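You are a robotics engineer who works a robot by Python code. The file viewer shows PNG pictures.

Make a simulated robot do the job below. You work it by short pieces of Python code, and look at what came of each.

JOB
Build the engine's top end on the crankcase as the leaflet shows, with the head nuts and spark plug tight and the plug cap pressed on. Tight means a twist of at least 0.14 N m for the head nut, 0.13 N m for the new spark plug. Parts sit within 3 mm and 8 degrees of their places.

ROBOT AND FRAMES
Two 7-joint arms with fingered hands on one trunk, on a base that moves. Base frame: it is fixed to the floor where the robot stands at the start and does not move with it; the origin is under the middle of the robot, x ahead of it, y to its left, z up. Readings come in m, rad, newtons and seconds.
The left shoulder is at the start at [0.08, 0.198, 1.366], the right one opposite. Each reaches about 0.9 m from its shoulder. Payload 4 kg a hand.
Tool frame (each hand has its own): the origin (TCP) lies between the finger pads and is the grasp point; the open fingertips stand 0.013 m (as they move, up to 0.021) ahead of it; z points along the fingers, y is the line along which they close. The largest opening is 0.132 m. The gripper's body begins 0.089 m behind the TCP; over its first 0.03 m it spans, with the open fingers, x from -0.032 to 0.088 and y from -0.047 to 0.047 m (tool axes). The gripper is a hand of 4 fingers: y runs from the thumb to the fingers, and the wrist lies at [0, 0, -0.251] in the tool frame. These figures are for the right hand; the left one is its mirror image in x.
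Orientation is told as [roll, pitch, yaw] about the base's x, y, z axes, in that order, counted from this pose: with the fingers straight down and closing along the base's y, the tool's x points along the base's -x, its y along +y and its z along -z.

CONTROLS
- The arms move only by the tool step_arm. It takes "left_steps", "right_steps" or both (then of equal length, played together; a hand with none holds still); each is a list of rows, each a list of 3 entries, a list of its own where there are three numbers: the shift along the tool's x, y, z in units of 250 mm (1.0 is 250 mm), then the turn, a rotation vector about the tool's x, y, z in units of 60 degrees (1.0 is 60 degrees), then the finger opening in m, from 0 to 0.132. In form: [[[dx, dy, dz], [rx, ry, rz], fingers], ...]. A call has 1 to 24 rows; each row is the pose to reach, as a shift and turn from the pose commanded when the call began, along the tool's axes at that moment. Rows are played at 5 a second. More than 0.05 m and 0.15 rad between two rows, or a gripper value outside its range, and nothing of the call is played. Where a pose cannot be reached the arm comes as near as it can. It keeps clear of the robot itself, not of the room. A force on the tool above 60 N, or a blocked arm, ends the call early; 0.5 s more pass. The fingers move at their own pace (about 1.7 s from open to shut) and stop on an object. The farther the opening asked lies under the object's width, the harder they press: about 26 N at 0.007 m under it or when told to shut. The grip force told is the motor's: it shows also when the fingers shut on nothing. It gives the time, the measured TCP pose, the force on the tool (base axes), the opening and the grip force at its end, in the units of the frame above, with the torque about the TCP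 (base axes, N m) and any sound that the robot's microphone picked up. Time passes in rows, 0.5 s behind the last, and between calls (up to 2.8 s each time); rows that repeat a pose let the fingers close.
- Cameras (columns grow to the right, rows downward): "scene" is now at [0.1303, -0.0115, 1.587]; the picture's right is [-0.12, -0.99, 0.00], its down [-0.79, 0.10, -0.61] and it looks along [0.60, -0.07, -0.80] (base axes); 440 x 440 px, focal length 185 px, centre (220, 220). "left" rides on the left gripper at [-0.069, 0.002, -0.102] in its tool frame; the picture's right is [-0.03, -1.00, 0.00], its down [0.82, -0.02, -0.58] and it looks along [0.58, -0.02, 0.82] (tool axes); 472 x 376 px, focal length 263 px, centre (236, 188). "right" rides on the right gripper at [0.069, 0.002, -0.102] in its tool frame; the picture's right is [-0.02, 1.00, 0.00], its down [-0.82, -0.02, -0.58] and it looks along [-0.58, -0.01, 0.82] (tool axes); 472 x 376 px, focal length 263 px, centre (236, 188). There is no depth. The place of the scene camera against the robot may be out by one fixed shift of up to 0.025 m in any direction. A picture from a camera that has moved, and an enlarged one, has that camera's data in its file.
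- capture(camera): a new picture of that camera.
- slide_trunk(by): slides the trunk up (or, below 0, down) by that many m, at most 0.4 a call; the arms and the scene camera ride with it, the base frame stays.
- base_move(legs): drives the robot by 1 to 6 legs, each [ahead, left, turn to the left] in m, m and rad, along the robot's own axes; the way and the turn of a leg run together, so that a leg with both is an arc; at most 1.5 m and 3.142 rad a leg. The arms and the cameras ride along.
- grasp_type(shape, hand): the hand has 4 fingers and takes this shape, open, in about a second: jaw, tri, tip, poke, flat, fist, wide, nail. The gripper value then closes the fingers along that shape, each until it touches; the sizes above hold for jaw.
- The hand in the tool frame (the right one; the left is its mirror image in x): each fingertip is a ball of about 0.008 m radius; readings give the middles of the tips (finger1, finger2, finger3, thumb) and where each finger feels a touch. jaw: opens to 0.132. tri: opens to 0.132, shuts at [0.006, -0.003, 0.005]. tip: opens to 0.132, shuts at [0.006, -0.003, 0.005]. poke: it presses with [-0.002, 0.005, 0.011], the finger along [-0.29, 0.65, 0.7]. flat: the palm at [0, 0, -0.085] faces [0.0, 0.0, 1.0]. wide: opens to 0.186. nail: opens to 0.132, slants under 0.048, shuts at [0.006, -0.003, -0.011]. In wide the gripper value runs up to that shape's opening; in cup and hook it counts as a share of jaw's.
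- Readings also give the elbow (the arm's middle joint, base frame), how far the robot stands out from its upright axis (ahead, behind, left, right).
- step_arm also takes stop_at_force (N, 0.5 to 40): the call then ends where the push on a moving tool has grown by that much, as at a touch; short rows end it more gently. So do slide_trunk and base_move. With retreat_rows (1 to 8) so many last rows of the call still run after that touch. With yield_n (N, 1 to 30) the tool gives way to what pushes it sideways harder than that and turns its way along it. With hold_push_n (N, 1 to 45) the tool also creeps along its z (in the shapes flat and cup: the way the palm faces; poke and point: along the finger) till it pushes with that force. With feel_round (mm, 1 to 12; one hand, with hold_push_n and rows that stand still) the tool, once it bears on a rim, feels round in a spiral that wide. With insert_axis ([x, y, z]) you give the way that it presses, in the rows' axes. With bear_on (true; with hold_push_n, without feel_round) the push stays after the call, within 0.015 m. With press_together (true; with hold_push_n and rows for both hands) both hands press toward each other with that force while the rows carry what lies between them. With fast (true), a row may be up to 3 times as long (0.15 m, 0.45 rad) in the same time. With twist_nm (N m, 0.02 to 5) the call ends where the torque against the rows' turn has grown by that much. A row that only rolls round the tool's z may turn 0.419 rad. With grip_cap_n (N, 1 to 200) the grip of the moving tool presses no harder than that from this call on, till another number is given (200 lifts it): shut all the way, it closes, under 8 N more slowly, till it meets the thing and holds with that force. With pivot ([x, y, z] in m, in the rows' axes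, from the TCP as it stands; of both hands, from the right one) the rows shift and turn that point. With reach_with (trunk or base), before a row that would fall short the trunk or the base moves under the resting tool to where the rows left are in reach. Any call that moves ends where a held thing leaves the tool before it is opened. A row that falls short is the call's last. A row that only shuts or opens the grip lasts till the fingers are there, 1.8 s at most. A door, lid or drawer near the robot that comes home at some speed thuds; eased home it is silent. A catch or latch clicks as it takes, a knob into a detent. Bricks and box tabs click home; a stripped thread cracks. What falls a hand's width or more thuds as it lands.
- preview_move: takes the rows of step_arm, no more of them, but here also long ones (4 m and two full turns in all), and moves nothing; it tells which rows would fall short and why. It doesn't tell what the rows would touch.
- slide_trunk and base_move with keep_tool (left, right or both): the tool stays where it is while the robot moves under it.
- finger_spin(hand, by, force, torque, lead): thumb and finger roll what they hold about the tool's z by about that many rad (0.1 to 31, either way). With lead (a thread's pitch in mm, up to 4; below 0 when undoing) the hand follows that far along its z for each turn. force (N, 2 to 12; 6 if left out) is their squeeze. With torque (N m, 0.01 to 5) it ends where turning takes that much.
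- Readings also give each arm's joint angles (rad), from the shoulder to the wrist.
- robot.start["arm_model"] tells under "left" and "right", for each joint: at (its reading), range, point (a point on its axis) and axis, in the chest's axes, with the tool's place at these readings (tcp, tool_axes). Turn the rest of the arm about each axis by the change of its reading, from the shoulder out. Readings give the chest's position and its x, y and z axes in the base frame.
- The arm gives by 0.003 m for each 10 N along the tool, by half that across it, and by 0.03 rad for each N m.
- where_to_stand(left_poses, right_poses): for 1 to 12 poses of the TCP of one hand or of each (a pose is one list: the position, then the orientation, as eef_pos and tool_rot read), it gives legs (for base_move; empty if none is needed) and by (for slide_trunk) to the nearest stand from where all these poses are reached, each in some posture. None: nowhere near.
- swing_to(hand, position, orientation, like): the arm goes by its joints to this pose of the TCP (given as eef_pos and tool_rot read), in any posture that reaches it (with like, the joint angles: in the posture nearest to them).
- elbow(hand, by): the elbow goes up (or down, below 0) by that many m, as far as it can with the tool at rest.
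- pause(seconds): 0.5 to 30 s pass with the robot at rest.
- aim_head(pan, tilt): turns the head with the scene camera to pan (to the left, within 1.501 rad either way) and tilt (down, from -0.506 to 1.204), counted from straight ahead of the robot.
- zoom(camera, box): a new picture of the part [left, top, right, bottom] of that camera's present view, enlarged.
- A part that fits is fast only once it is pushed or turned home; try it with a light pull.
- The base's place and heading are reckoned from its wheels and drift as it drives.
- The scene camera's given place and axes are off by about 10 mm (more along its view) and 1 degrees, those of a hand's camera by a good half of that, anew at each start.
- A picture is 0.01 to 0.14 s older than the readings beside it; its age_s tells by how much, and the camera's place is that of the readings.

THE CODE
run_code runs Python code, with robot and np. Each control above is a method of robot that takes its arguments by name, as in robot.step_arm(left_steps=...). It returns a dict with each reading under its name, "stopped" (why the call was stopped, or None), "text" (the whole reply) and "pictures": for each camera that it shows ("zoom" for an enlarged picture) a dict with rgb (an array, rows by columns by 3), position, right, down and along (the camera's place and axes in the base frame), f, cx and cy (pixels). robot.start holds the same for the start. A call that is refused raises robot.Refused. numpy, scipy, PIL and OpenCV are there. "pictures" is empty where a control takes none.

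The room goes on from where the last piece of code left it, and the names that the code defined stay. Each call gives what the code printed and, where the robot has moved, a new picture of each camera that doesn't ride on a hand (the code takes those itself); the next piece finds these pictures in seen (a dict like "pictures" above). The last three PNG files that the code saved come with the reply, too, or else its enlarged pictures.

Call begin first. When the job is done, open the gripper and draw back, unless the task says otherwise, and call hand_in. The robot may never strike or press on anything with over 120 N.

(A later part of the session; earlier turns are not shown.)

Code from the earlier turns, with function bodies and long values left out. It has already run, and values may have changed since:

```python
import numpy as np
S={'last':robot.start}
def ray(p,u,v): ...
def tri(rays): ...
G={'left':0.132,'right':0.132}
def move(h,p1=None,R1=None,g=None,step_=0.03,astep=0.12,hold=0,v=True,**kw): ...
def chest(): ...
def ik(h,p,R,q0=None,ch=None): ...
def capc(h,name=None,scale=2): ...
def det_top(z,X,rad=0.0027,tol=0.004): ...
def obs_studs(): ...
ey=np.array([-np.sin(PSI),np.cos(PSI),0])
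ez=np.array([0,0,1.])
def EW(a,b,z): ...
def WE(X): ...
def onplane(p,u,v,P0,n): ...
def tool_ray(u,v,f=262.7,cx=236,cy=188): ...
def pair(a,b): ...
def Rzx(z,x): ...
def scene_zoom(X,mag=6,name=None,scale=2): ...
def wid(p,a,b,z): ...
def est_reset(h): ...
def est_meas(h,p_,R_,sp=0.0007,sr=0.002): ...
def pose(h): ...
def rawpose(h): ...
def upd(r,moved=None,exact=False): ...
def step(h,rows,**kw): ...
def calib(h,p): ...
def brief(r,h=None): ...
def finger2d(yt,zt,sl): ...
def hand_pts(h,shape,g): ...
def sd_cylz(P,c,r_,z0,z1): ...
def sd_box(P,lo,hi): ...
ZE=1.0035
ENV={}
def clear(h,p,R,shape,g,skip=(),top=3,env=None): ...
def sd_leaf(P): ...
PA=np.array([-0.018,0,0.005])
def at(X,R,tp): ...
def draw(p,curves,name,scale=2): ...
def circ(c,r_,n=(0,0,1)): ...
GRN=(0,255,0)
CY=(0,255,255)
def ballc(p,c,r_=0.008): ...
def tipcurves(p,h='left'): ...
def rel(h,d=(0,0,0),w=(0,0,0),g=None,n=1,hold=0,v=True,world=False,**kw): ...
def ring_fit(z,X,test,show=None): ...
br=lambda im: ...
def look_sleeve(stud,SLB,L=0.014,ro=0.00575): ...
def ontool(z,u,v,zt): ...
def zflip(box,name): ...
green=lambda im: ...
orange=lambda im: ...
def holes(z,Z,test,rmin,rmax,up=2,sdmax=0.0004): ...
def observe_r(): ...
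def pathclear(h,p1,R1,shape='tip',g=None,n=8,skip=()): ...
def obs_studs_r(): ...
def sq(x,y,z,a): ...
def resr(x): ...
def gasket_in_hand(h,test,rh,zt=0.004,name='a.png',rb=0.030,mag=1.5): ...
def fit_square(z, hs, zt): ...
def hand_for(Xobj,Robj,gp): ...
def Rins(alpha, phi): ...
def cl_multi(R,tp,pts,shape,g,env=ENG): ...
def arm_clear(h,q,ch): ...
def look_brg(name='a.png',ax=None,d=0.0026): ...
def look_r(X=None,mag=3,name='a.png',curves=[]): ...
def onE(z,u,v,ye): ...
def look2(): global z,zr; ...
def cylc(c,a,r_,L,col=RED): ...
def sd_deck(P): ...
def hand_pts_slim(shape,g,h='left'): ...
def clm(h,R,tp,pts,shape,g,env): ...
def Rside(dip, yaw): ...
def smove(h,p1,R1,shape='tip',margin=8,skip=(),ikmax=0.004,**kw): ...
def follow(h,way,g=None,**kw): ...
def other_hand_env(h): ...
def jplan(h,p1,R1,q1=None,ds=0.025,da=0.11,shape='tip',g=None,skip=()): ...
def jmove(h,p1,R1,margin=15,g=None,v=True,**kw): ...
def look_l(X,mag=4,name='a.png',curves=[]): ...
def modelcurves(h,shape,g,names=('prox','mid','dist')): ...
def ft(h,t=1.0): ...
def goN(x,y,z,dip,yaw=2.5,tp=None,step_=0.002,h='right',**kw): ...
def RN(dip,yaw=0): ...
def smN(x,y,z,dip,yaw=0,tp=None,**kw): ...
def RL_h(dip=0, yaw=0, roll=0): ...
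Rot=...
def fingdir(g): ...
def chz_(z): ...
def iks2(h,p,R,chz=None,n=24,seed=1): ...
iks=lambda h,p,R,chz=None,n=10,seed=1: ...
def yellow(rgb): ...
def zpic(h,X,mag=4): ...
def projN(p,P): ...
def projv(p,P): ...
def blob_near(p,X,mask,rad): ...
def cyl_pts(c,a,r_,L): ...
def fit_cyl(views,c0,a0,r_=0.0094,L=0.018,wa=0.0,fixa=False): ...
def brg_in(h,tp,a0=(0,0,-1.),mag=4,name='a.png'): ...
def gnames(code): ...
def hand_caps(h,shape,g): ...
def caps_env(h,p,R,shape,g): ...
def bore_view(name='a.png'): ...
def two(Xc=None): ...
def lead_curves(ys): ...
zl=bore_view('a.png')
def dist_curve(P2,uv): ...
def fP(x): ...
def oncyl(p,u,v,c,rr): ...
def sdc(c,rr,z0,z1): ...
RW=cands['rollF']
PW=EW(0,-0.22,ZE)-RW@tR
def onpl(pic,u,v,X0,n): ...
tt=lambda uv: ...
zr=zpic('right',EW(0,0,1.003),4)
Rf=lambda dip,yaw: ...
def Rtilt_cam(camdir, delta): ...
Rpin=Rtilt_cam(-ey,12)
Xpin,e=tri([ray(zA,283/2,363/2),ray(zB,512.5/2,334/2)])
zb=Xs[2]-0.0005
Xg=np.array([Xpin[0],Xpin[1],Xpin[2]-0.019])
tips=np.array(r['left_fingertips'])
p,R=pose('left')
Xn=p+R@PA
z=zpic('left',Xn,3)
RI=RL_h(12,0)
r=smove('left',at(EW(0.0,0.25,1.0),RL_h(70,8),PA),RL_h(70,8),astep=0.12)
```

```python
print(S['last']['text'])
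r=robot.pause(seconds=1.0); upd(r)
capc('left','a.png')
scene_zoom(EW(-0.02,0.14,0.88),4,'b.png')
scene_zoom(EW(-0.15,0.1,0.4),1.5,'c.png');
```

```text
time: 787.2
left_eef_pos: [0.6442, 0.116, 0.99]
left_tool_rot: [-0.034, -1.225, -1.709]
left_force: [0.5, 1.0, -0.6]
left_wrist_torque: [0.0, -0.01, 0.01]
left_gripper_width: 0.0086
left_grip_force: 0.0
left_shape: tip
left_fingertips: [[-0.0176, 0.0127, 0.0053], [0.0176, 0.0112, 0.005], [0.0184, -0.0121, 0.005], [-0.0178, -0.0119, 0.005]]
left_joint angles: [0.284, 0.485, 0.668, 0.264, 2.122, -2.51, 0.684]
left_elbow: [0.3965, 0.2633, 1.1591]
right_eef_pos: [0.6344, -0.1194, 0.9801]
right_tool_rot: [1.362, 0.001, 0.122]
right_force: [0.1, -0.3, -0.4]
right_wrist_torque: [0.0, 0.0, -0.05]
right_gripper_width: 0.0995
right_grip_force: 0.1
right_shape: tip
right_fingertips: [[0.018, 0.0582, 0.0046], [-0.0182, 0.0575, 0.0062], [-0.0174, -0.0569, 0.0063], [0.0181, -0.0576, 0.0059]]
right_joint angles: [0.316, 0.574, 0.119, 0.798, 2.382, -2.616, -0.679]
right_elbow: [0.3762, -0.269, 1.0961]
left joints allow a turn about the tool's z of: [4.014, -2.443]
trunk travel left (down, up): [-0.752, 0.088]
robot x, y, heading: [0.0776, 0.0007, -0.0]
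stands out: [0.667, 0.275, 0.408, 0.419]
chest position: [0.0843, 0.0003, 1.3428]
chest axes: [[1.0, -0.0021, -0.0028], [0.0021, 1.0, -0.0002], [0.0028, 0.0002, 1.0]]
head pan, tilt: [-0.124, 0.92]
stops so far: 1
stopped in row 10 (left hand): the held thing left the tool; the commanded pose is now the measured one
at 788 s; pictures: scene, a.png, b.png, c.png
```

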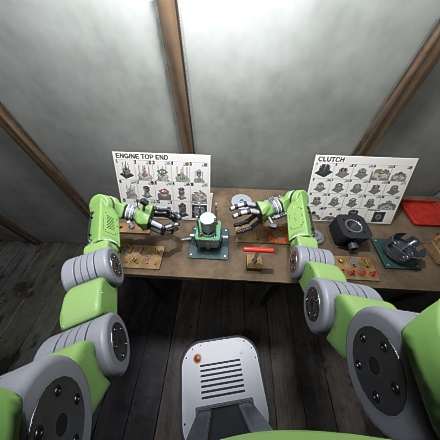

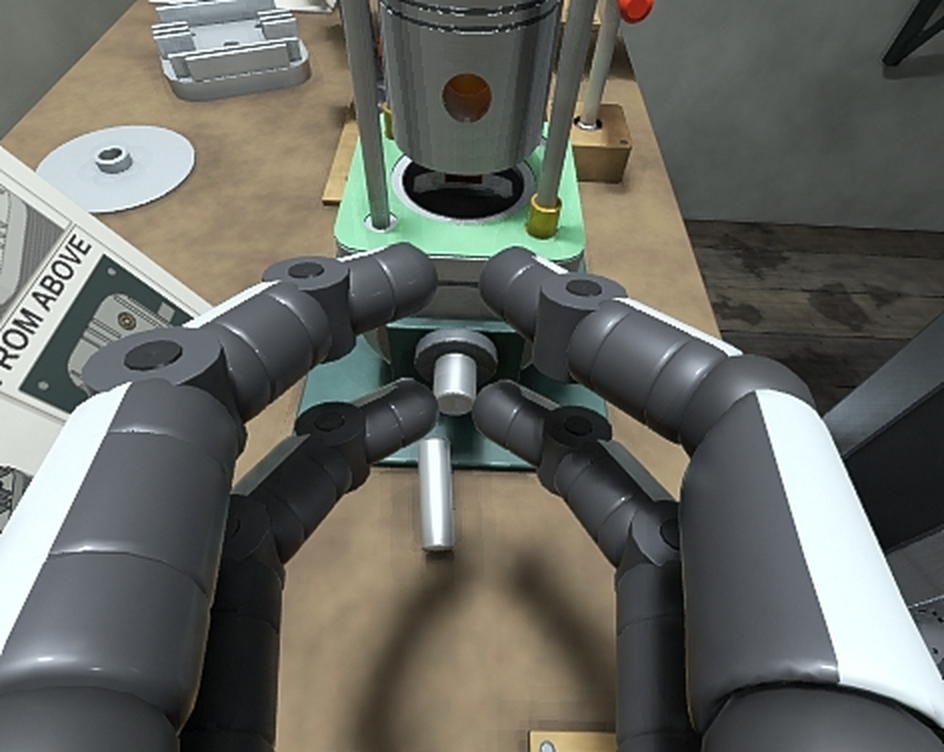

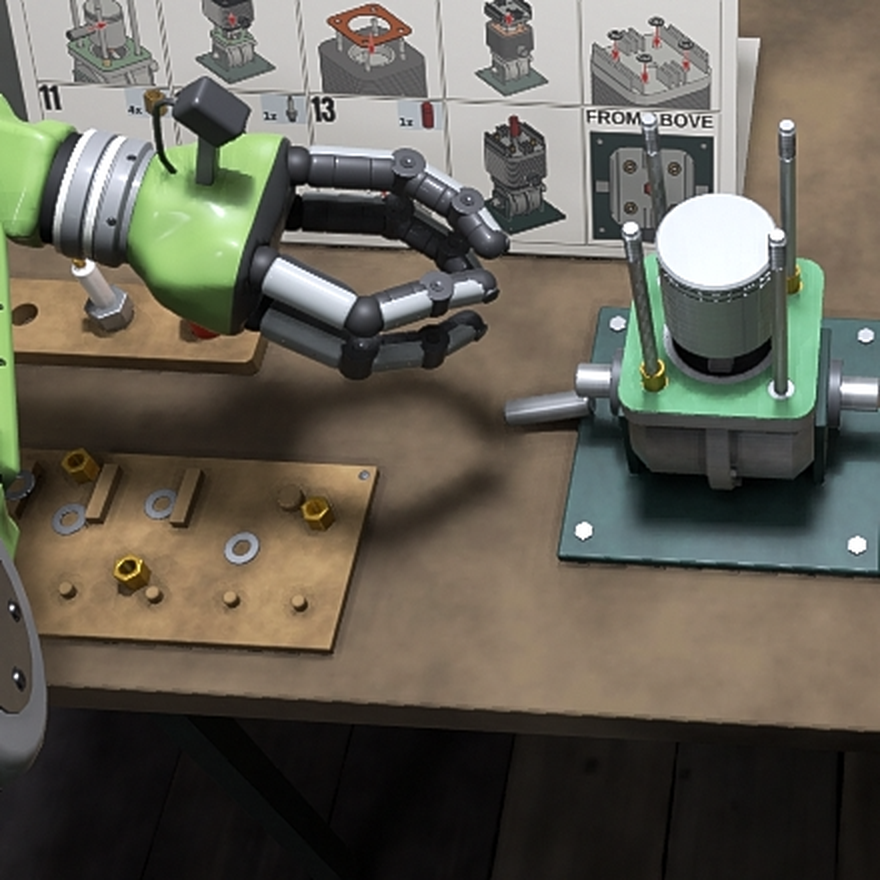

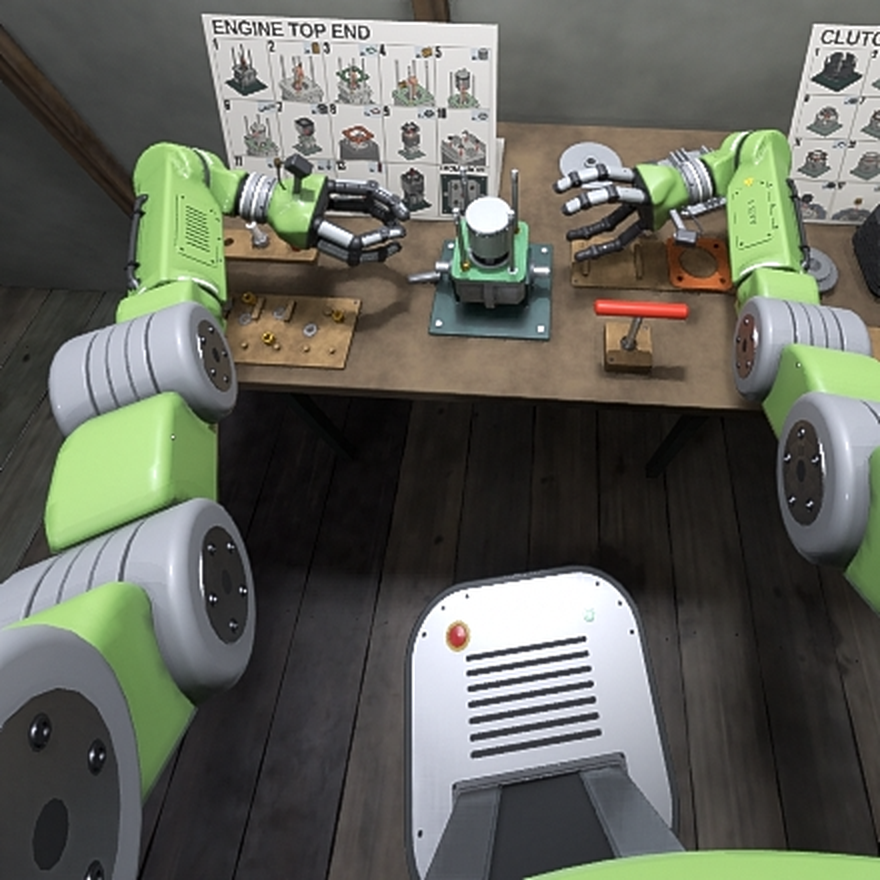

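```python
pA=capc('left'); zA=zpic('left',EW(0.005,0.10,0.862),4); draw(zA,[],'a.png')
r=smove('left',EW(-0.02,0.17,1.04),RL_h(50,10),g=0.05,astep=0.12)
RB=Rzx(-ez,-ey)   # left hand down, camera on the left, pair B on the right
tpB=np.array([0.018,0,-0.011])
Pv=at(EW(0.008,0.125,0.94),RB,tpB)
sol=iks('left',Pv,RB,n=12); print(sol)
print(iks('left',at(EW(0.0,0.045,ZE),RB,tpB),RB,n=12))
print(clear('left',at(EW(0.0,0.045,ZE),RB,tpB),RB,'nail',0.01,top=5),clear('left',at(EW(0.008,0.115,0.859),RB,tpB),RB,'nail',0.03,top=5))
```

```text
left est [0.6366 0.1646 1.0391] rpy [-0.001 -0.7   -1.588] F [-0.5, -0.8, -1.2] T [0.0, -0.01, 0.0] w 0.0497 gf 0.0 q [0.269, 0.108, 1.271, 0.483, 1.801, -2.599, 1.04]
  | stops so far: 1
[(array([-0.13,  0.15,  1.39,  0.06,  0.64, -1.95, -2.57]), (90, 'studFL', 3)), (array([-0.13,  0.4 ,  0.35,  1.24,  1.09, -2.63, -2.11]), (73, 'studFL', 3))]
[(array([-0.29,  0.13,  1.5 ,  0.14,  0.78, -2.2 , -2.27]), (108, 'studFL', 3)), (array([-0.29,  0.25,  0.82,  0.98,  1.29, -2.86, -1.75]), (79, 'studFL', 3))]
[(-1.8, 'studBL', 'prox'), (-1.8, 'studFL', 'prox'), (10.3, 'pist', 'dist'), (28.0, 'eye', 'dist'), (30.5, 'slFL', 'dist')] [(1.0, 'table', 'dist'), (21.4, 'crank', 'box'), (22.2, 'deck', 'box'), (30.7, 'board', 'mid'), (39.7, 'studBL', 'box')]
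at 790 s; pictures: scene, a.png
```

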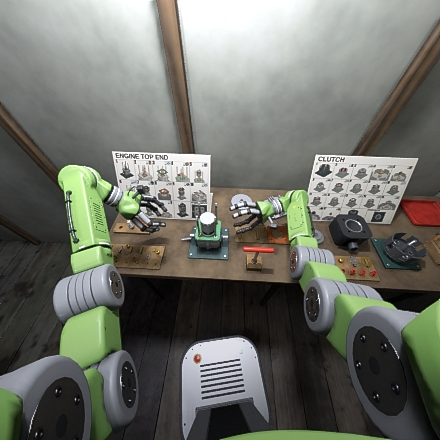

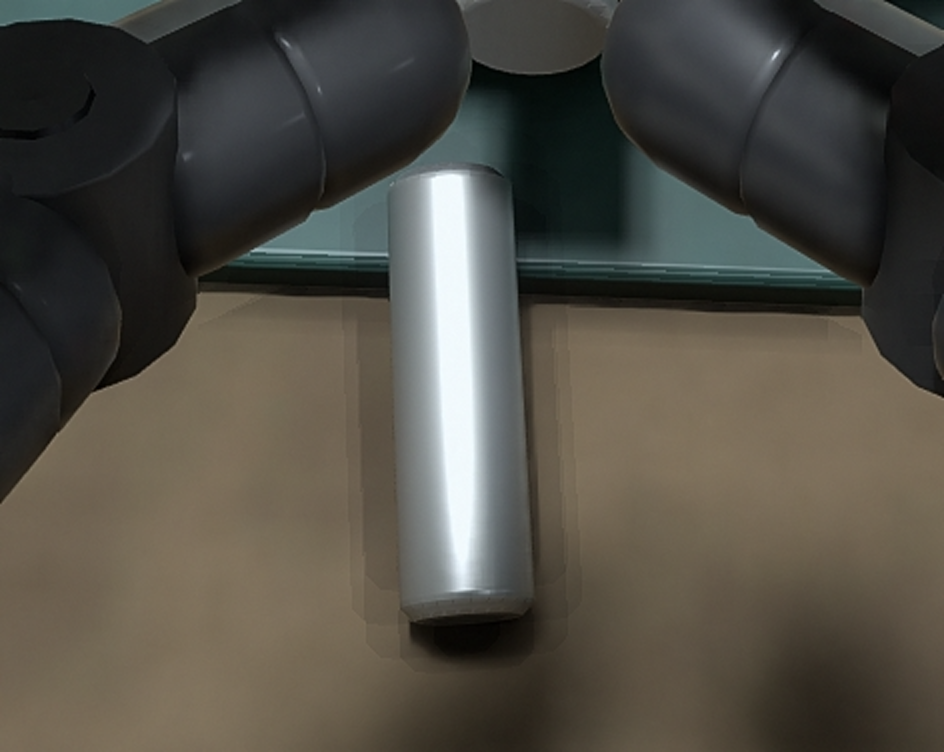

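```python
Pm=EW(0.0,0.17,1.0)
r=smove('left',Pm,Rzx(-ez,ey),astep=0.12)
q7=S['last']['left_joint angles'][6]
sg=1
for s_ in [1,-1]:
    q,e=ik('left',Pm,pose('left')[1]@Rot.from_rotvec([0,0,s_*0.5]).as_matrix())
    if q[6]<q7: sg=s_
print('q7 falls with tool z turn sign',sg)
r=rel('left',w=(0,0,sg*np.pi),n=12)
r=robot.grasp_type(shape='nail',hand='left'); upd(r); G['left']=0.132
r=rel('left',g=0.04,n=1,hold=3)
r=smove('left',Pv,RB,shape='nail',hold=1)
zB=zpic('left',EW(0.005,0.10,0.862),4); draw(zB,[],'a.png')
```

```text
left est [0.6556 0.1615 0.9996] rpy [-0.003  0.003 -1.76 ] F [-0.4, -0.3, 0.7] T [0.02, -0.02, -0.02] w 0.0497 gf 0.1 q [-0.073, 0.164, 1.121, 0.686, 1.056, -2.597, 0.946]
  | stops so far: 1
q7 falls with tool z turn sign 1
left est [0.6556 0.1626 0.9992] rpy [ 0.003 -0.007  1.383] F [-0.4, 0.0, 0.1] T [-0.01, 0.03, -0.01] w 0.0497 gf 0.0 q [-0.072, 0.166, 1.117, 0.698, 1.066, -2.611, -2.185]
  | stops so far: 1
left est [0.6557 0.1626 0.9992] rpy [ 0.003 -0.007  1.384] F [-0.2, -0.8, -1.1] T [-0.02, 0.03, 0.04] w 0.0401 gf 0.1 q [-0.072, 0.168, 1.115, 0.696, 1.065, -2.611, -2.183]
  | left_mean force: [0.07, -0.08, -0.03]
  | right_mean force: [0.05, -0.06, 0.16]
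  | stops so far: 1
left est [0.658  0.1329 0.9298] rpy [0.002 0.001 1.379] F [-1.0, 0.5, 0.6] T [0.01, -0.01, 0.0] w 0.0401 gf 0.1 q [-0.129, 0.192, 0.881, 0.792, 0.897, -2.379, -2.309]
  | stops so far: 1
at 801 s; pictures: scene, a.png
```

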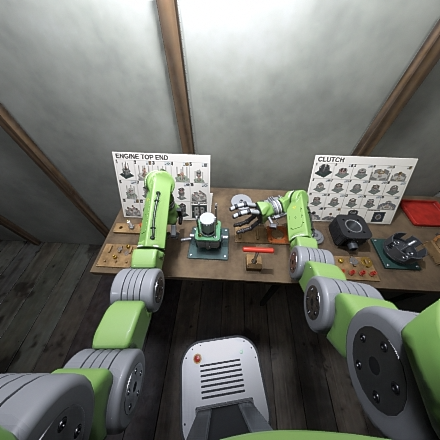

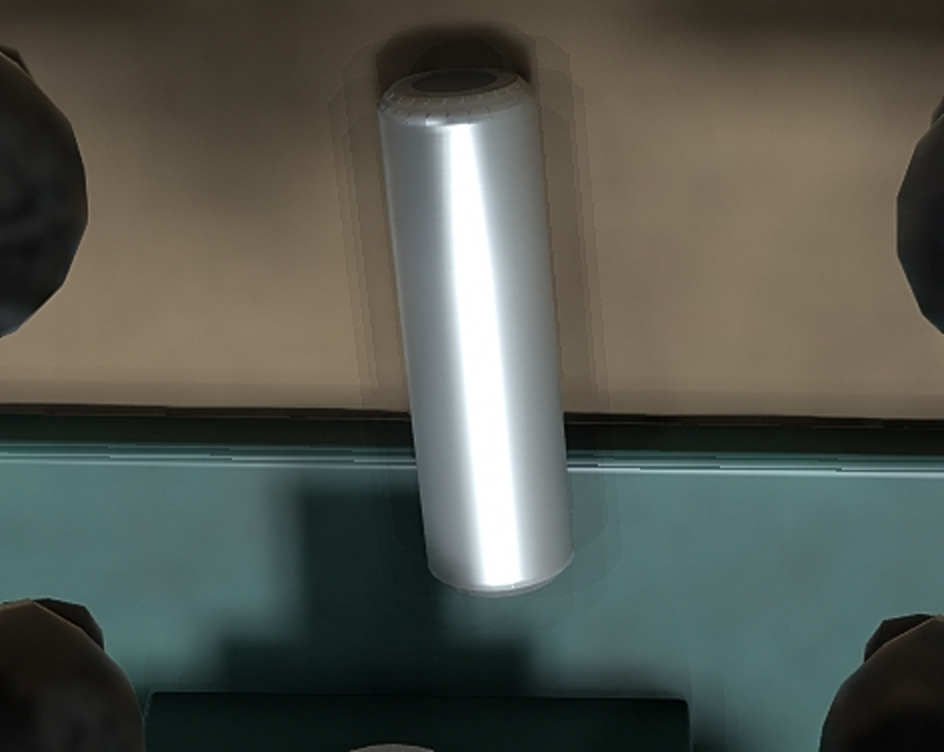

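```python
def endpt(pic,a,b,dia=0.0144):
    o1,d1=ray(pic,a[0]/2,a[1]/2); o2,d2=ray(pic,b[0]/2,b[1]/2); d1=d1/np.linalg.norm(d1); d2=d2/np.linalg.norm(d2)
    m=(d1+d2)/np.linalg.norm(d1+d2); return o1,m,o1+m*dia/np.linalg.norm(d1-d2)
LA=endpt(zA,(402,606),(535,595)); LB=endpt(zB,(378,107),(537,90)); RA=endpt(zA,(388,192),(513,185)); RB_=endpt(zB,(429,570),(574,552))
for e_ in [LA,LB,RA,RB_]: print(np.round(WE(e_[2]),4))
XL,e1=tri([LA[:2],LB[:2]]); XR,e2=tri([RA[:2],RB_[:2]]); print(WE(XL),WE(XR),e1,e2,np.linalg.norm(XL-XR))
pic=zB
print('plate edge top',WE(tri([ray(zA,600/2,268/2),ray(zB,380/2,458/2)])[0]))
scene_zoom(EW(0.005,0.10,0.865),12,'b.png');
```

```text
[0.004  0.1251 0.8603]
[0.0035 0.1282 0.8594]
[0.0084 0.0817 0.8727]
[0.0082 0.083  0.8692]
[0.0038 0.1198 0.8424] [0.0086 0.0738 0.8576] [0.0007108015064681035, 0.000710801506468102] [0.0004519671864553328, 0.0004519671864552337] 0.04863509331540741
plate edge top [-0.0079  0.0741  0.8387]
at 801 s; pictures: b.png
```

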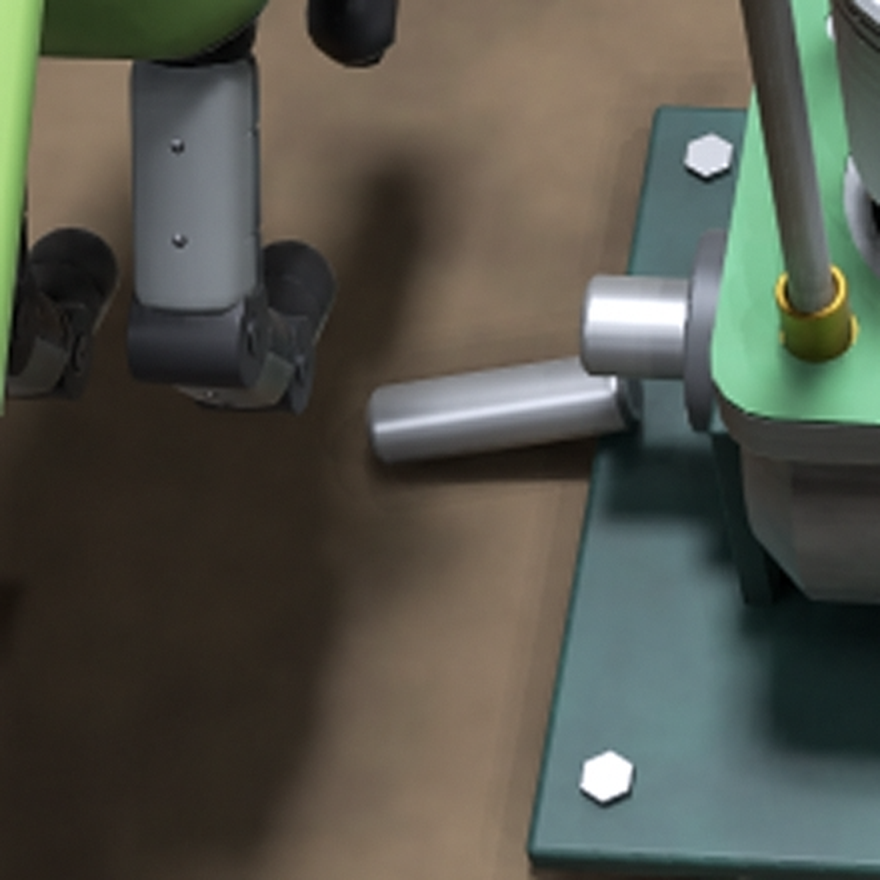

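```python
aP=np.array([EW(0.0083,0.082,0.868)-EW(0.0037,0.127,0.8572)])[0]; aPh=aP*[1,1,0]; aPh/=np.linalg.norm(aPh)
RB2=Rzx(-ez,aPh); Xg=EW(0.0045,0.119,0.8590)
r=move('left',at(Xg+[0,0,0.02],RB2,tpB),RB2,g=0.028,step_=0.02)
r=move('left',at(Xg,RB2,tpB),RB2,step_=0.004,stop_at_force=2.5,hold=1)
p,R=pose('left'); tips=np.array(r['left_fingertips']); print(WE(p+R@tpB))
z=zpic('left',Xg,3); draw(z,cylc((EW(0.0083,0.082,0.868)+EW(0.0037,0.127,0.8572))/2,aP/np.linalg.norm(aP),0.0072,0.0465)+[(ballc(z,p+R@t_),CY) for t_ in tips[[1,2]]],'a.png')
```

```text
left est [0.6524 0.1282 0.8675] rpy [ 0.    -0.001  1.481] F [-0.1, 0.1, -0.1] T [-0.01, -0.02, 0.0] w 0.0276 gf 0.1 q [-0.14, 0.187, 0.731, 0.82, 0.75, -2.159, -2.34]
  | stops so far: 1
left est [0.6523 0.128  0.8482] rpy [ 0.    -0.001  1.481] F [0.4, -0.9, -0.2] T [0.0, 0.02, -0.02] w 0.0276 gf 0.0 q [-0.14, 0.206, 0.675, 0.812, 0.709, -2.087, -2.384]
  | stops so far: 1
[0.0047 0.1187 0.8592]
at 804 s; pictures: scene, a.png
```

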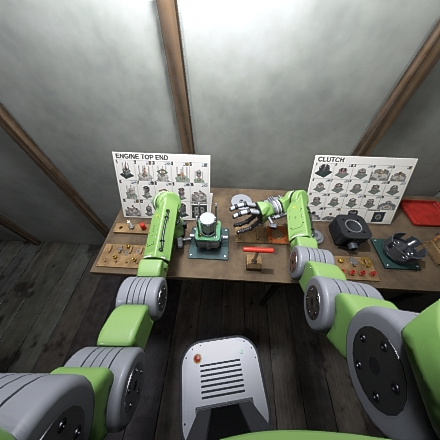

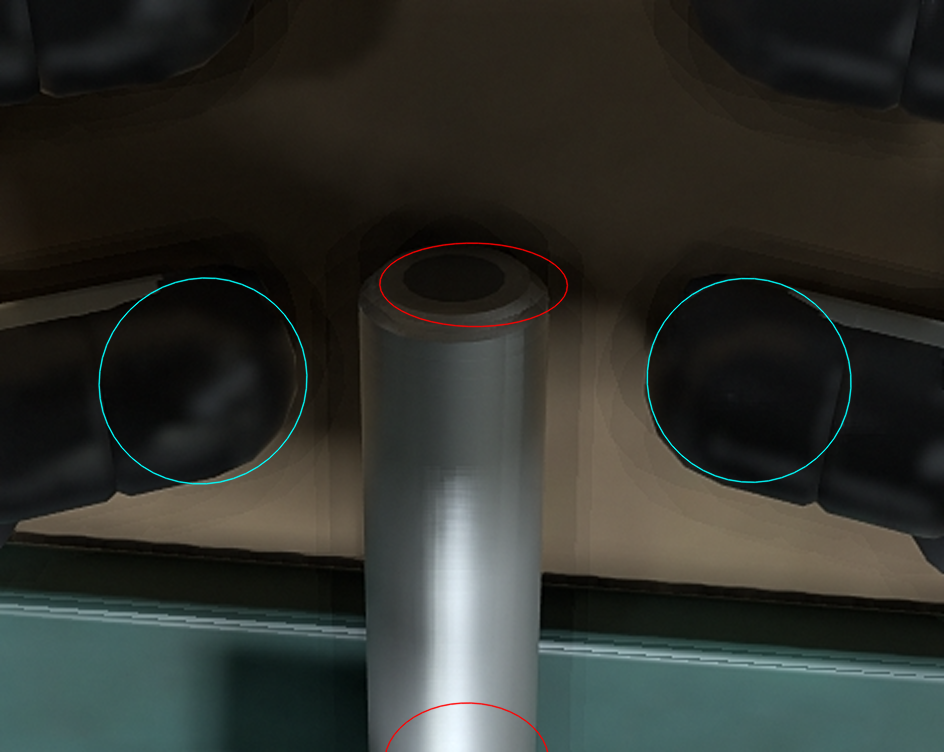

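```python
r=rel('left',d=(0.0025,0.0013,0),n=1,g=0.02)
r=rel('left',g=0.0,n=3,hold=3,grip_cap_n=10)
ft('left',0.5)
def pinview(name,mag=2.2):
    p,R=pose('left'); X=p+R@(tpB+[0.015,0,0]); z=zpic('left',X,mag); draw(z,cylc(X,R[:,0],0.0072,0.0465),name)
pinview('a.png')
r=rel('left',d=0.004*ez,world=True,n=2)
r=rel('left',d=0.025*ey,world=True,n=5,hold=1)
ft('left',1.0); pinview('b.png')
ft('left',5.0); pinview('c.png')
```

```text
left est [0.651  0.1251 0.8484] rpy [ 0.001 -0.001  1.481] F [-1.2, -0.4, 0.2] T [0.04, -0.03, 0.01] w 0.0246 gf 2.0 q [-0.147, 0.199, 0.681, 0.815, 0.71, -2.091, -2.375]
  | stops so far: 1
left est [0.6511 0.1249 0.8485] rpy [ 0.001 -0.001  1.48 ] F [-0.2, 0.1, -1.1] T [0.04, 0.0, -0.01] w 0.004 gf 9.9 q [-0.147, 0.199, 0.681, 0.815, 0.71, -2.089, -2.375]
  | left_mean force: [-0.11, -0.08, -0.31]
  | left_touch: [-, [0.0179, 0.0065, -0.0122], [0.0181, -0.008, -0.0119], -]
  | right_mean force: [-0.01, 0.07, 0.18]
  | stops so far: 1
F [-0.09 -0.04 -0.37] tau [-0.01, -0.01, -0.02] pos [0.003  0.1329 0.8487] rot [0.0, -0.002, 1.477] w 0.004 gf 10.0
  tips [[-0.0181, 0.0048, -0.0122], [0.0182, 0.012, -0.0119], [0.0175, -0.0132, -0.0116], [-0.0177, -0.0063, -0.0117]] [('left_touch', [None, [0.0176, 0.0074, -0.0126], [0.018, -0.008, -0.0117], None])]
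left est [0.6516 0.1246 0.8528] rpy [ 0.    -0.001  1.479] F [-0.1, -0.4, -0.5] T [0.03, 0.02, 0.02] w 0.004 gf 10.3 q [-0.145, 0.197, 0.691, 0.817, 0.717, -2.103, -2.37]
  | left_touch: [-, [0.0181, 0.0065, -0.0118], [0.0181, -0.0085, -0.0121], -]
  | stops so far: 1
left est [0.6562 0.1493 0.8527] rpy [ 0.001 -0.001  1.478] F [-0.2, 0.3, -0.6] T [0.01, -0.02, 0.0] w 0.004 gf 10.6 q [-0.094, 0.204, 0.682, 0.815, 0.717, -2.101, -2.421]
  | left_touch: [-, [0.0173, 0.007, -0.0118], [0.0181, -0.0081, -0.0119], -]
  | stops so far: 1
F [-0.05  0.11 -0.59] tau [0.02, 0.02, 0.0] pos [0.0024 0.1584 0.8522] rot [0.0, -0.002, 1.477] w 0.004 gf 10.1
  tips [[-0.0181, 0.0048, -0.0122], [0.0182, 0.012, -0.0119], [0.0175, -0.0132, -0.0116], [-0.0177, -0.0063, -0.0117]] [('left_touch', [None, [0.0179, 0.0069, -0.0113], [0.0173, -0.0081, -0.0127], None])]
F [ 0.01  0.03 -0.57] tau [0.03, -0.01, -0.01] pos [0.0024 0.1584 0.8522] rot [0.0, -0.002, 1.477] w 0.004 gf 9.9
  tips [[-0.0181, 0.0048, -0.0122], [0.0182, 0.012, -0.0119], [0.0175, -0.0132, -0.0116], [-0.0177, -0.0063, -0.0117]] [('left_touch', [None, [0.0187, 0.0075, -0.0117], [0.0172, -0.008, -0.0118], None])]
at 816 s; pictures: scene, a.png, b.png, c.png
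```

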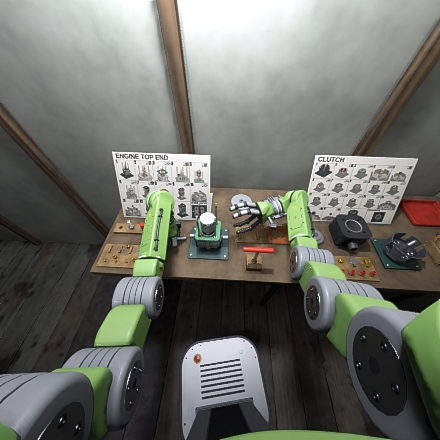

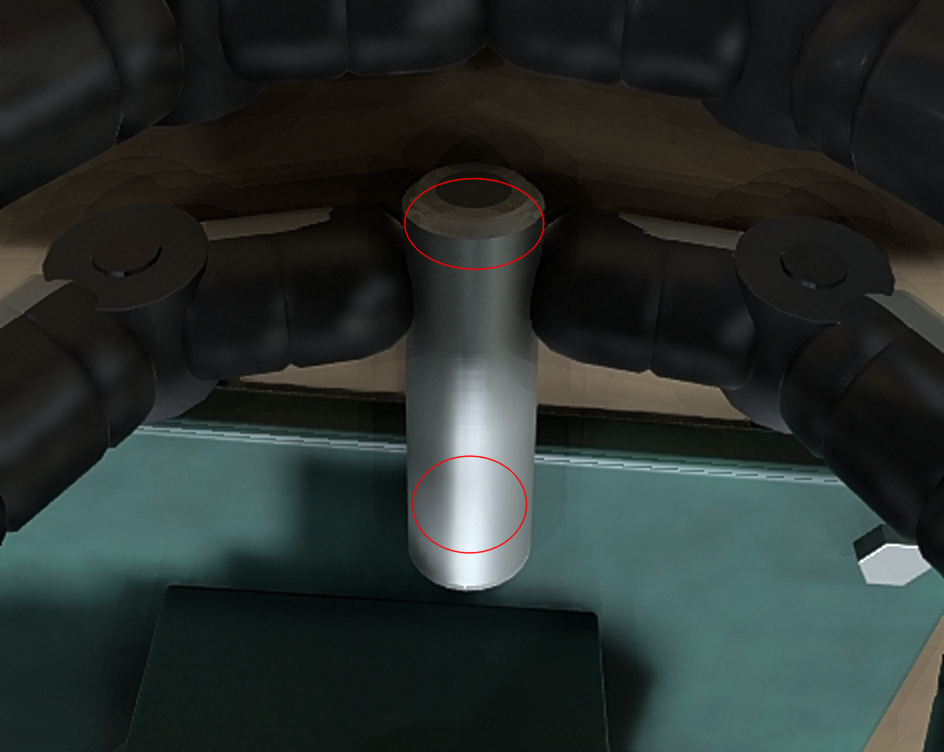

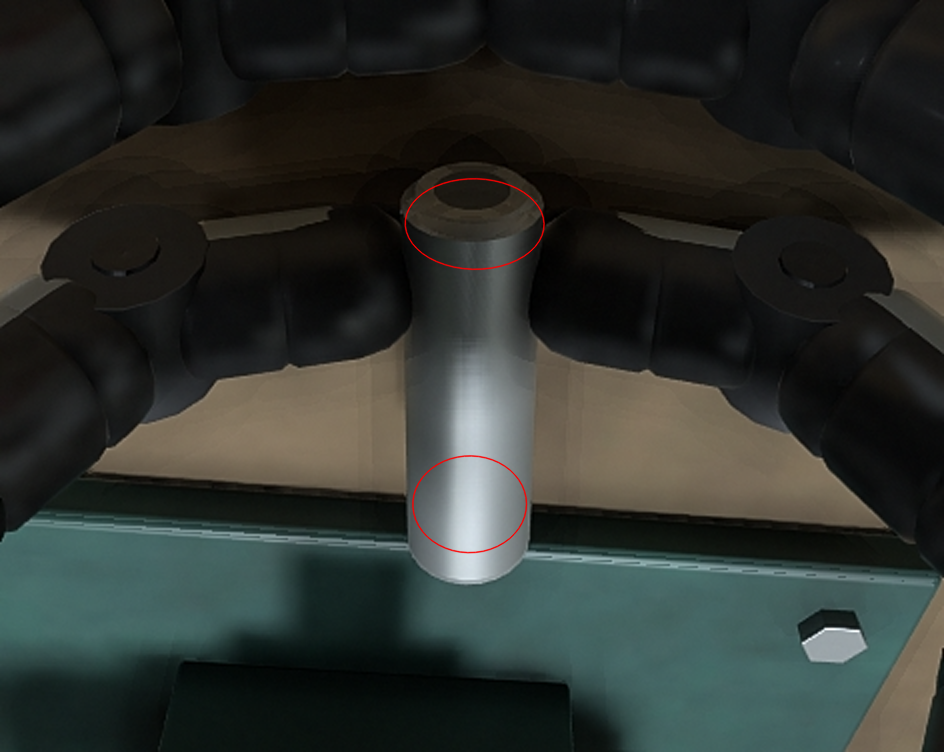

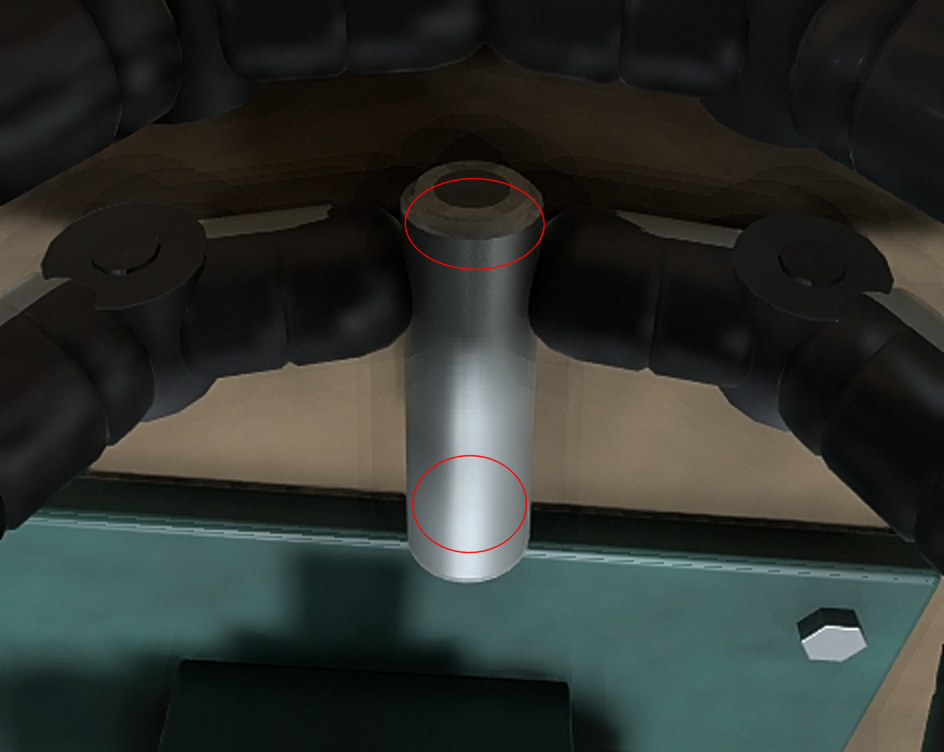

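```python
r=rel('left',d=0.004*ey,world=True,n=1)
r=rel('left',d=-0.007*ez,world=True,n=6,stop_at_force=2)
r=rel('left',g=0.017,n=3,hold=2)
p,R=pose('left'); print(WE(p+R@tpB))
pinview('a.png')
```

```text
left est [0.6568 0.1534 0.8528] rpy [ 0.001 -0.002  1.478] F [0.2, -0.5, -0.6] T [0.01, -0.02, -0.03] w 0.004 gf 9.9 q [-0.087, 0.206, 0.681, 0.815, 0.717, -2.101, -2.428]
  | left_touch: [-, [0.0179, 0.0064, -0.0114], [0.0175, -0.0078, -0.0114], -]
  | stops so far: 1
left est [0.6567 0.1536 0.8459] rpy [ 0.001 -0.002  1.477] F [-0.6, -0.7, 1.4] T [0.0, 0.0, 0.01] w 0.004 gf 10.3 q [-0.086, 0.213, 0.663, 0.812, 0.703, -2.079, -2.443]
  | left_touch: [-, [0.0174, 0.0069, -0.0125], [0.0183, -0.0082, -0.0116], -]
  | stops so far: 1
left est [0.6566 0.1539 0.846 ] rpy [ 0.    -0.001  1.478] F [-0.1, 0.3, 2.5] T [-0.07, -0.01, -0.02] w 0.0179 gf 0.1 q [-0.084, 0.213, 0.665, 0.812, 0.705, -2.08, -2.442]
  | left_mean force: [0.14, -0.17, 2.07]
  | left_touch: [[-0.0185, 0.0162, -0.0025], [0.0192, 0.0156, -0.0028], [0.0183, -0.0172, -0.0028], [-0.0176, -0.0166, -0.0029]]
  | right_mean force: [-0.12, 0.13, 0.16]
  | stops so far: 1
[0.004  0.1449 0.857 ]
at 820 s; pictures: scene, a.png
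```

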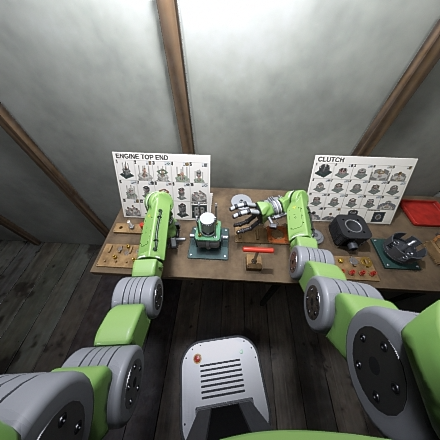

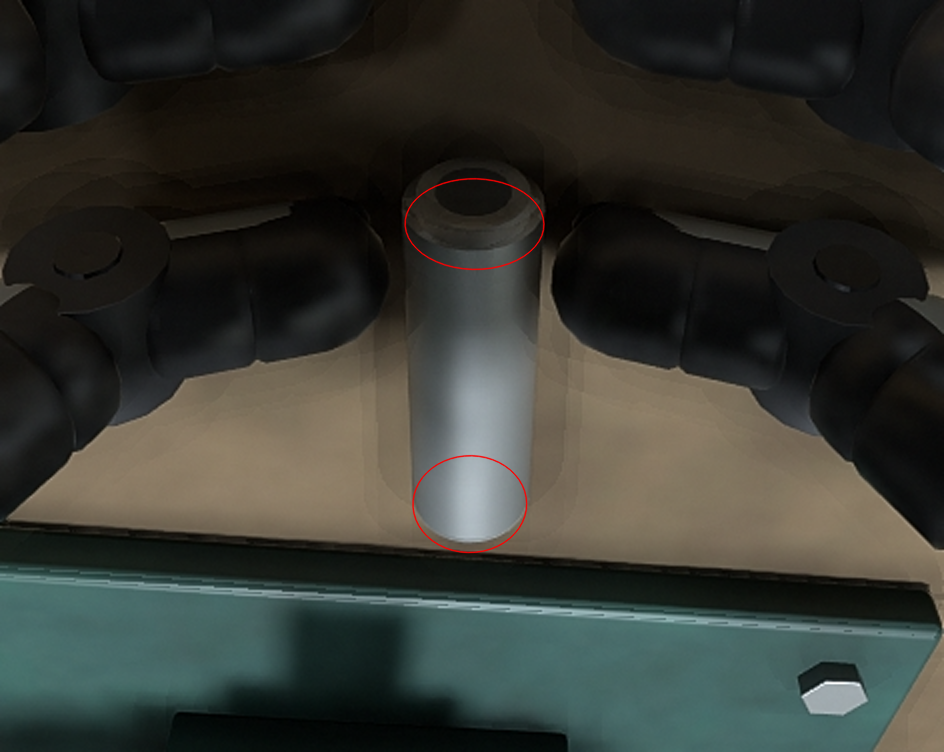

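```python
r=rel('left',d=(0,0,-0.001),n=1)
r=rel('left',d=(-0.0048,0,0),n=2)
r=rel('left',d=(0,0,0.0005),n=1)
r=rel('left',g=0.0,n=3,hold=3,grip_cap_n=12)
r=rel('left',d=0.015*ez,world=True,n=3,hold=1)
ft('left',2.0)
def pinview(name,mag=2.2,off=0.0178):
    p,R=pose('left'); X=p+R@(tpB+[off,0,0]); z=zpic('left',X,mag); draw(z,cylc(X,R[:,0],0.0072,0.0465),name)
pinview('a.png')
scene_zoom(pose('left')[0]-0.035*ey,10,'b.png');
```

```text
left est [0.6568 0.1539 0.8473] rpy [ 0.    -0.001  1.477] F [-0.4, -0.3, 3.6] T [0.02, 0.02, 0.02] w 0.0179 gf 0.1 q [-0.084, 0.213, 0.665, 0.812, 0.705, -2.08, -2.443]
  | left_touch: [-, [0.0177, 0.0156, -0.0034], [0.0187, -0.0159, -0.003], -]
  | stops so far: 1
left est [0.657  0.1586 0.8472] rpy [-0.    -0.001  1.477] F [0.0, -1.0, 2.7] T [-0.05, 0.03, -0.01] w 0.0173 gf 0.1 q [-0.075, 0.209, 0.667, 0.815, 0.709, -2.082, -2.45]
  | left_touch: [-, [0.018, 0.0156, -0.0031], [0.0187, -0.0154, -0.0029], -]
  | stops so far: 1
left est [0.6568 0.1585 0.8467] rpy [-0.    -0.     1.477] F [-0.5, -0.3, 4.7] T [-0.05, 0.04, 0.01] w 0.0173 gf 0.1 q [-0.075, 0.209, 0.665, 0.813, 0.709, -2.08, -2.452]
  | left_touch: [-, [0.0175, 0.0151, -0.0026], [0.019, -0.0152, -0.0031], -]
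  | stops so far: 1
left est [0.6569 0.1585 0.8466] rpy [-0.    -0.     1.479] F [0.6, -0.5, 1.8] T [0.01, -0.03, 0.03] w 0.0037 gf 12.0 q [-0.077, 0.213, 0.663, 0.812, 0.705, -2.077, -2.445]
  | left_mean force: [-0.09, -0.13, 3.22]
  | left_touch: [-, [0.0176, 0.0083, -0.0118], [0.0197, -0.0072, -0.0125], -]
  | right_mean force: [-0.08, -0.17, 0.1]
  | stops so far: 1
left est [0.6559 0.1576 0.8506] rpy [ 0.001 -0.     1.484] F [-0.1, 0.6, -0.3] T [0.05, -0.01, 0.04] w 0.0035 gf 12.0 q [-0.077, 0.204, 0.681, 0.815, 0.716, -2.096, -2.433]
STOPPED: stopped in row 3 (left hand): the held thing left the tool; the commanded pose is now the measured one
  | left_touch: [-, [0.0179, 0.0077, -0.0122], [0.0189, -0.007, -0.0123], -]
  | stops so far: 1
  | stopped in row 3 (left hand): the held thing left the tool; the commanded pose is now the measured one
F [ 0.11  0.   -0.53] tau [0.01, -0.01, 0.03] pos [0.0006 0.1664 0.8508] rot [0.0, 0.0, 1.484] w 0.0035 gf 12.0
  tips [[-0.0172, 0.0037, -0.0119], [0.0174, 0.0133, -0.0121], [0.0181, -0.0117, -0.0121], [-0.0174, -0.0075, -0.0116]] [('left_touch', [None, [0.0178, 0.0081, -0.012], [0.019, -0.0069, -0.0121], None])]
at 826 s; pictures: scene, a.png, b.png
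```

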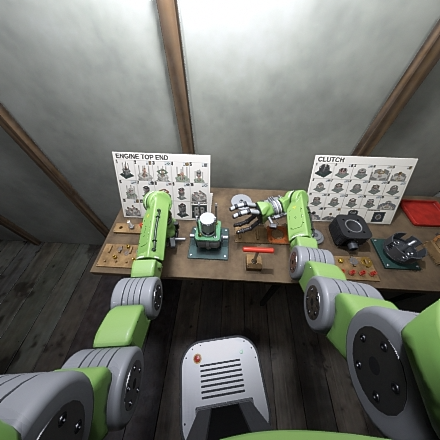

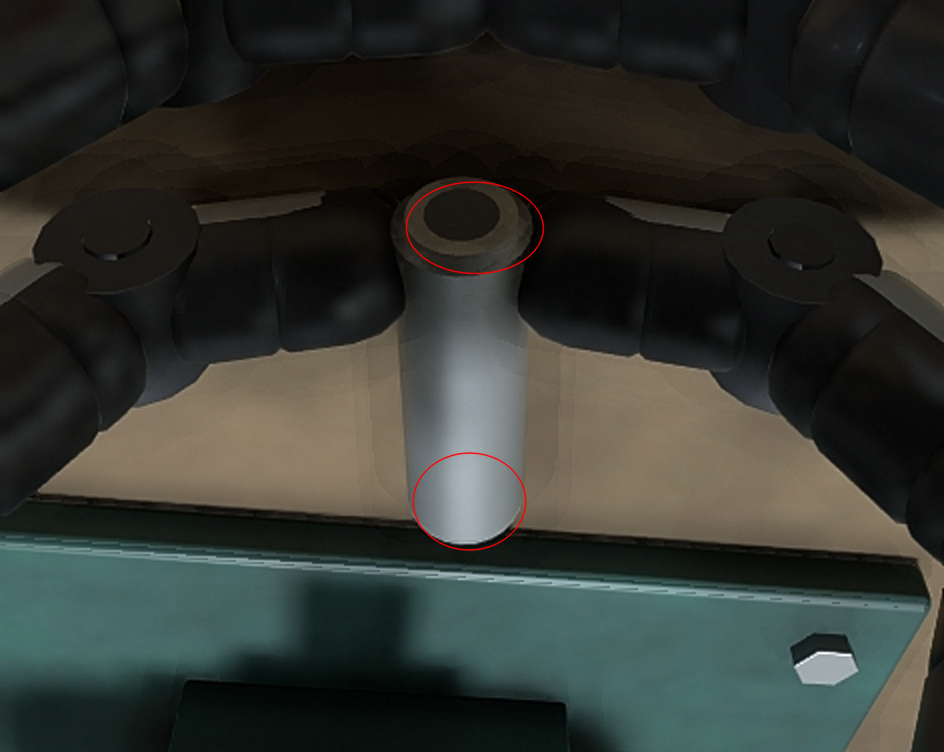

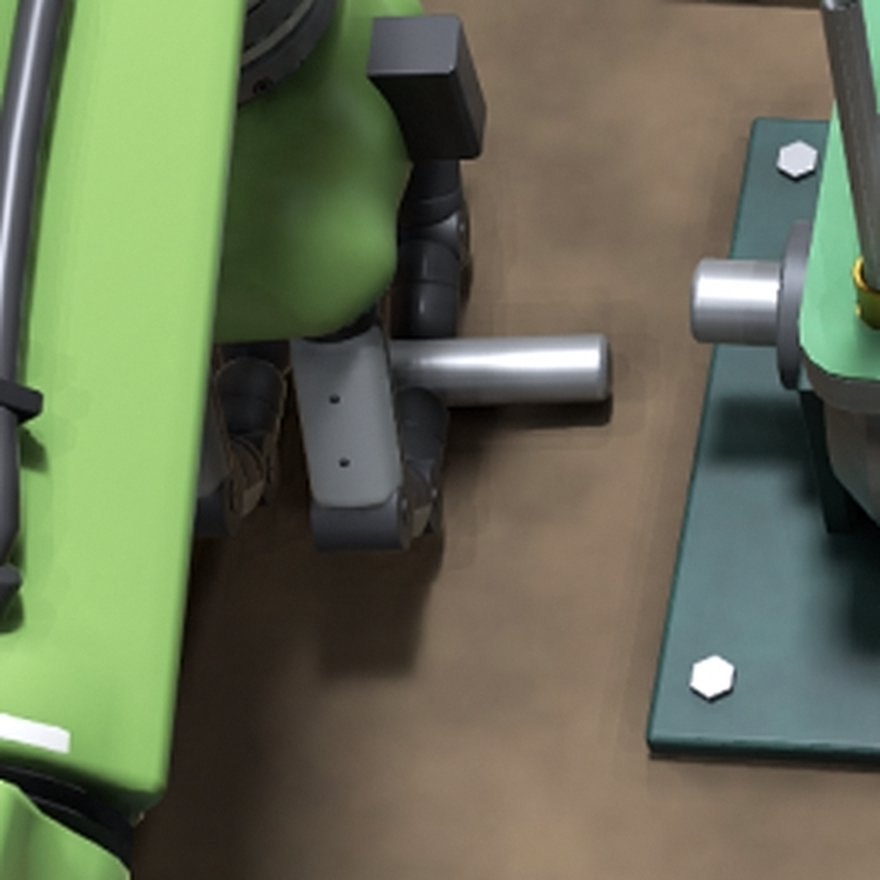

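```python
r=rel('left',d=0.02*ez,world=True,n=3,hold=1)
pinview('a.png')
ft('left',4.0)
pinview('b.png')
```

```text
left est [0.656  0.1576 0.8709] rpy [ 0.001 -0.     1.484] F [0.5, 0.0, -0.8] T [0.05, -0.02, -0.03] w 0.0035 gf 11.4 q [-0.079, 0.187, 0.738, 0.82, 0.756, -2.166, -2.393]
  | left_touch: [-, [0.0176, 0.0079, -0.0118], [0.0193, -0.0072, -0.0119], -]
  | stops so far: 1
F [-0.15 -0.05 -0.4 ] tau [0.02, 0.0, 0.0] pos [0.0023 0.1664 0.8713] rot [0.0, 0.0, 1.484] w 0.0035 gf 11.9
  tips [[-0.0172, 0.0037, -0.0119], [0.0174, 0.0133, -0.0121], [0.0181, -0.0117, -0.0121], [-0.0174, -0.0075, -0.0116]] [('left_touch', [None, [0.0181, 0.0085, -0.0119], [0.019, -0.0064, -0.0126], None])]
at 831 s; pictures: scene, a.png, b.png
```

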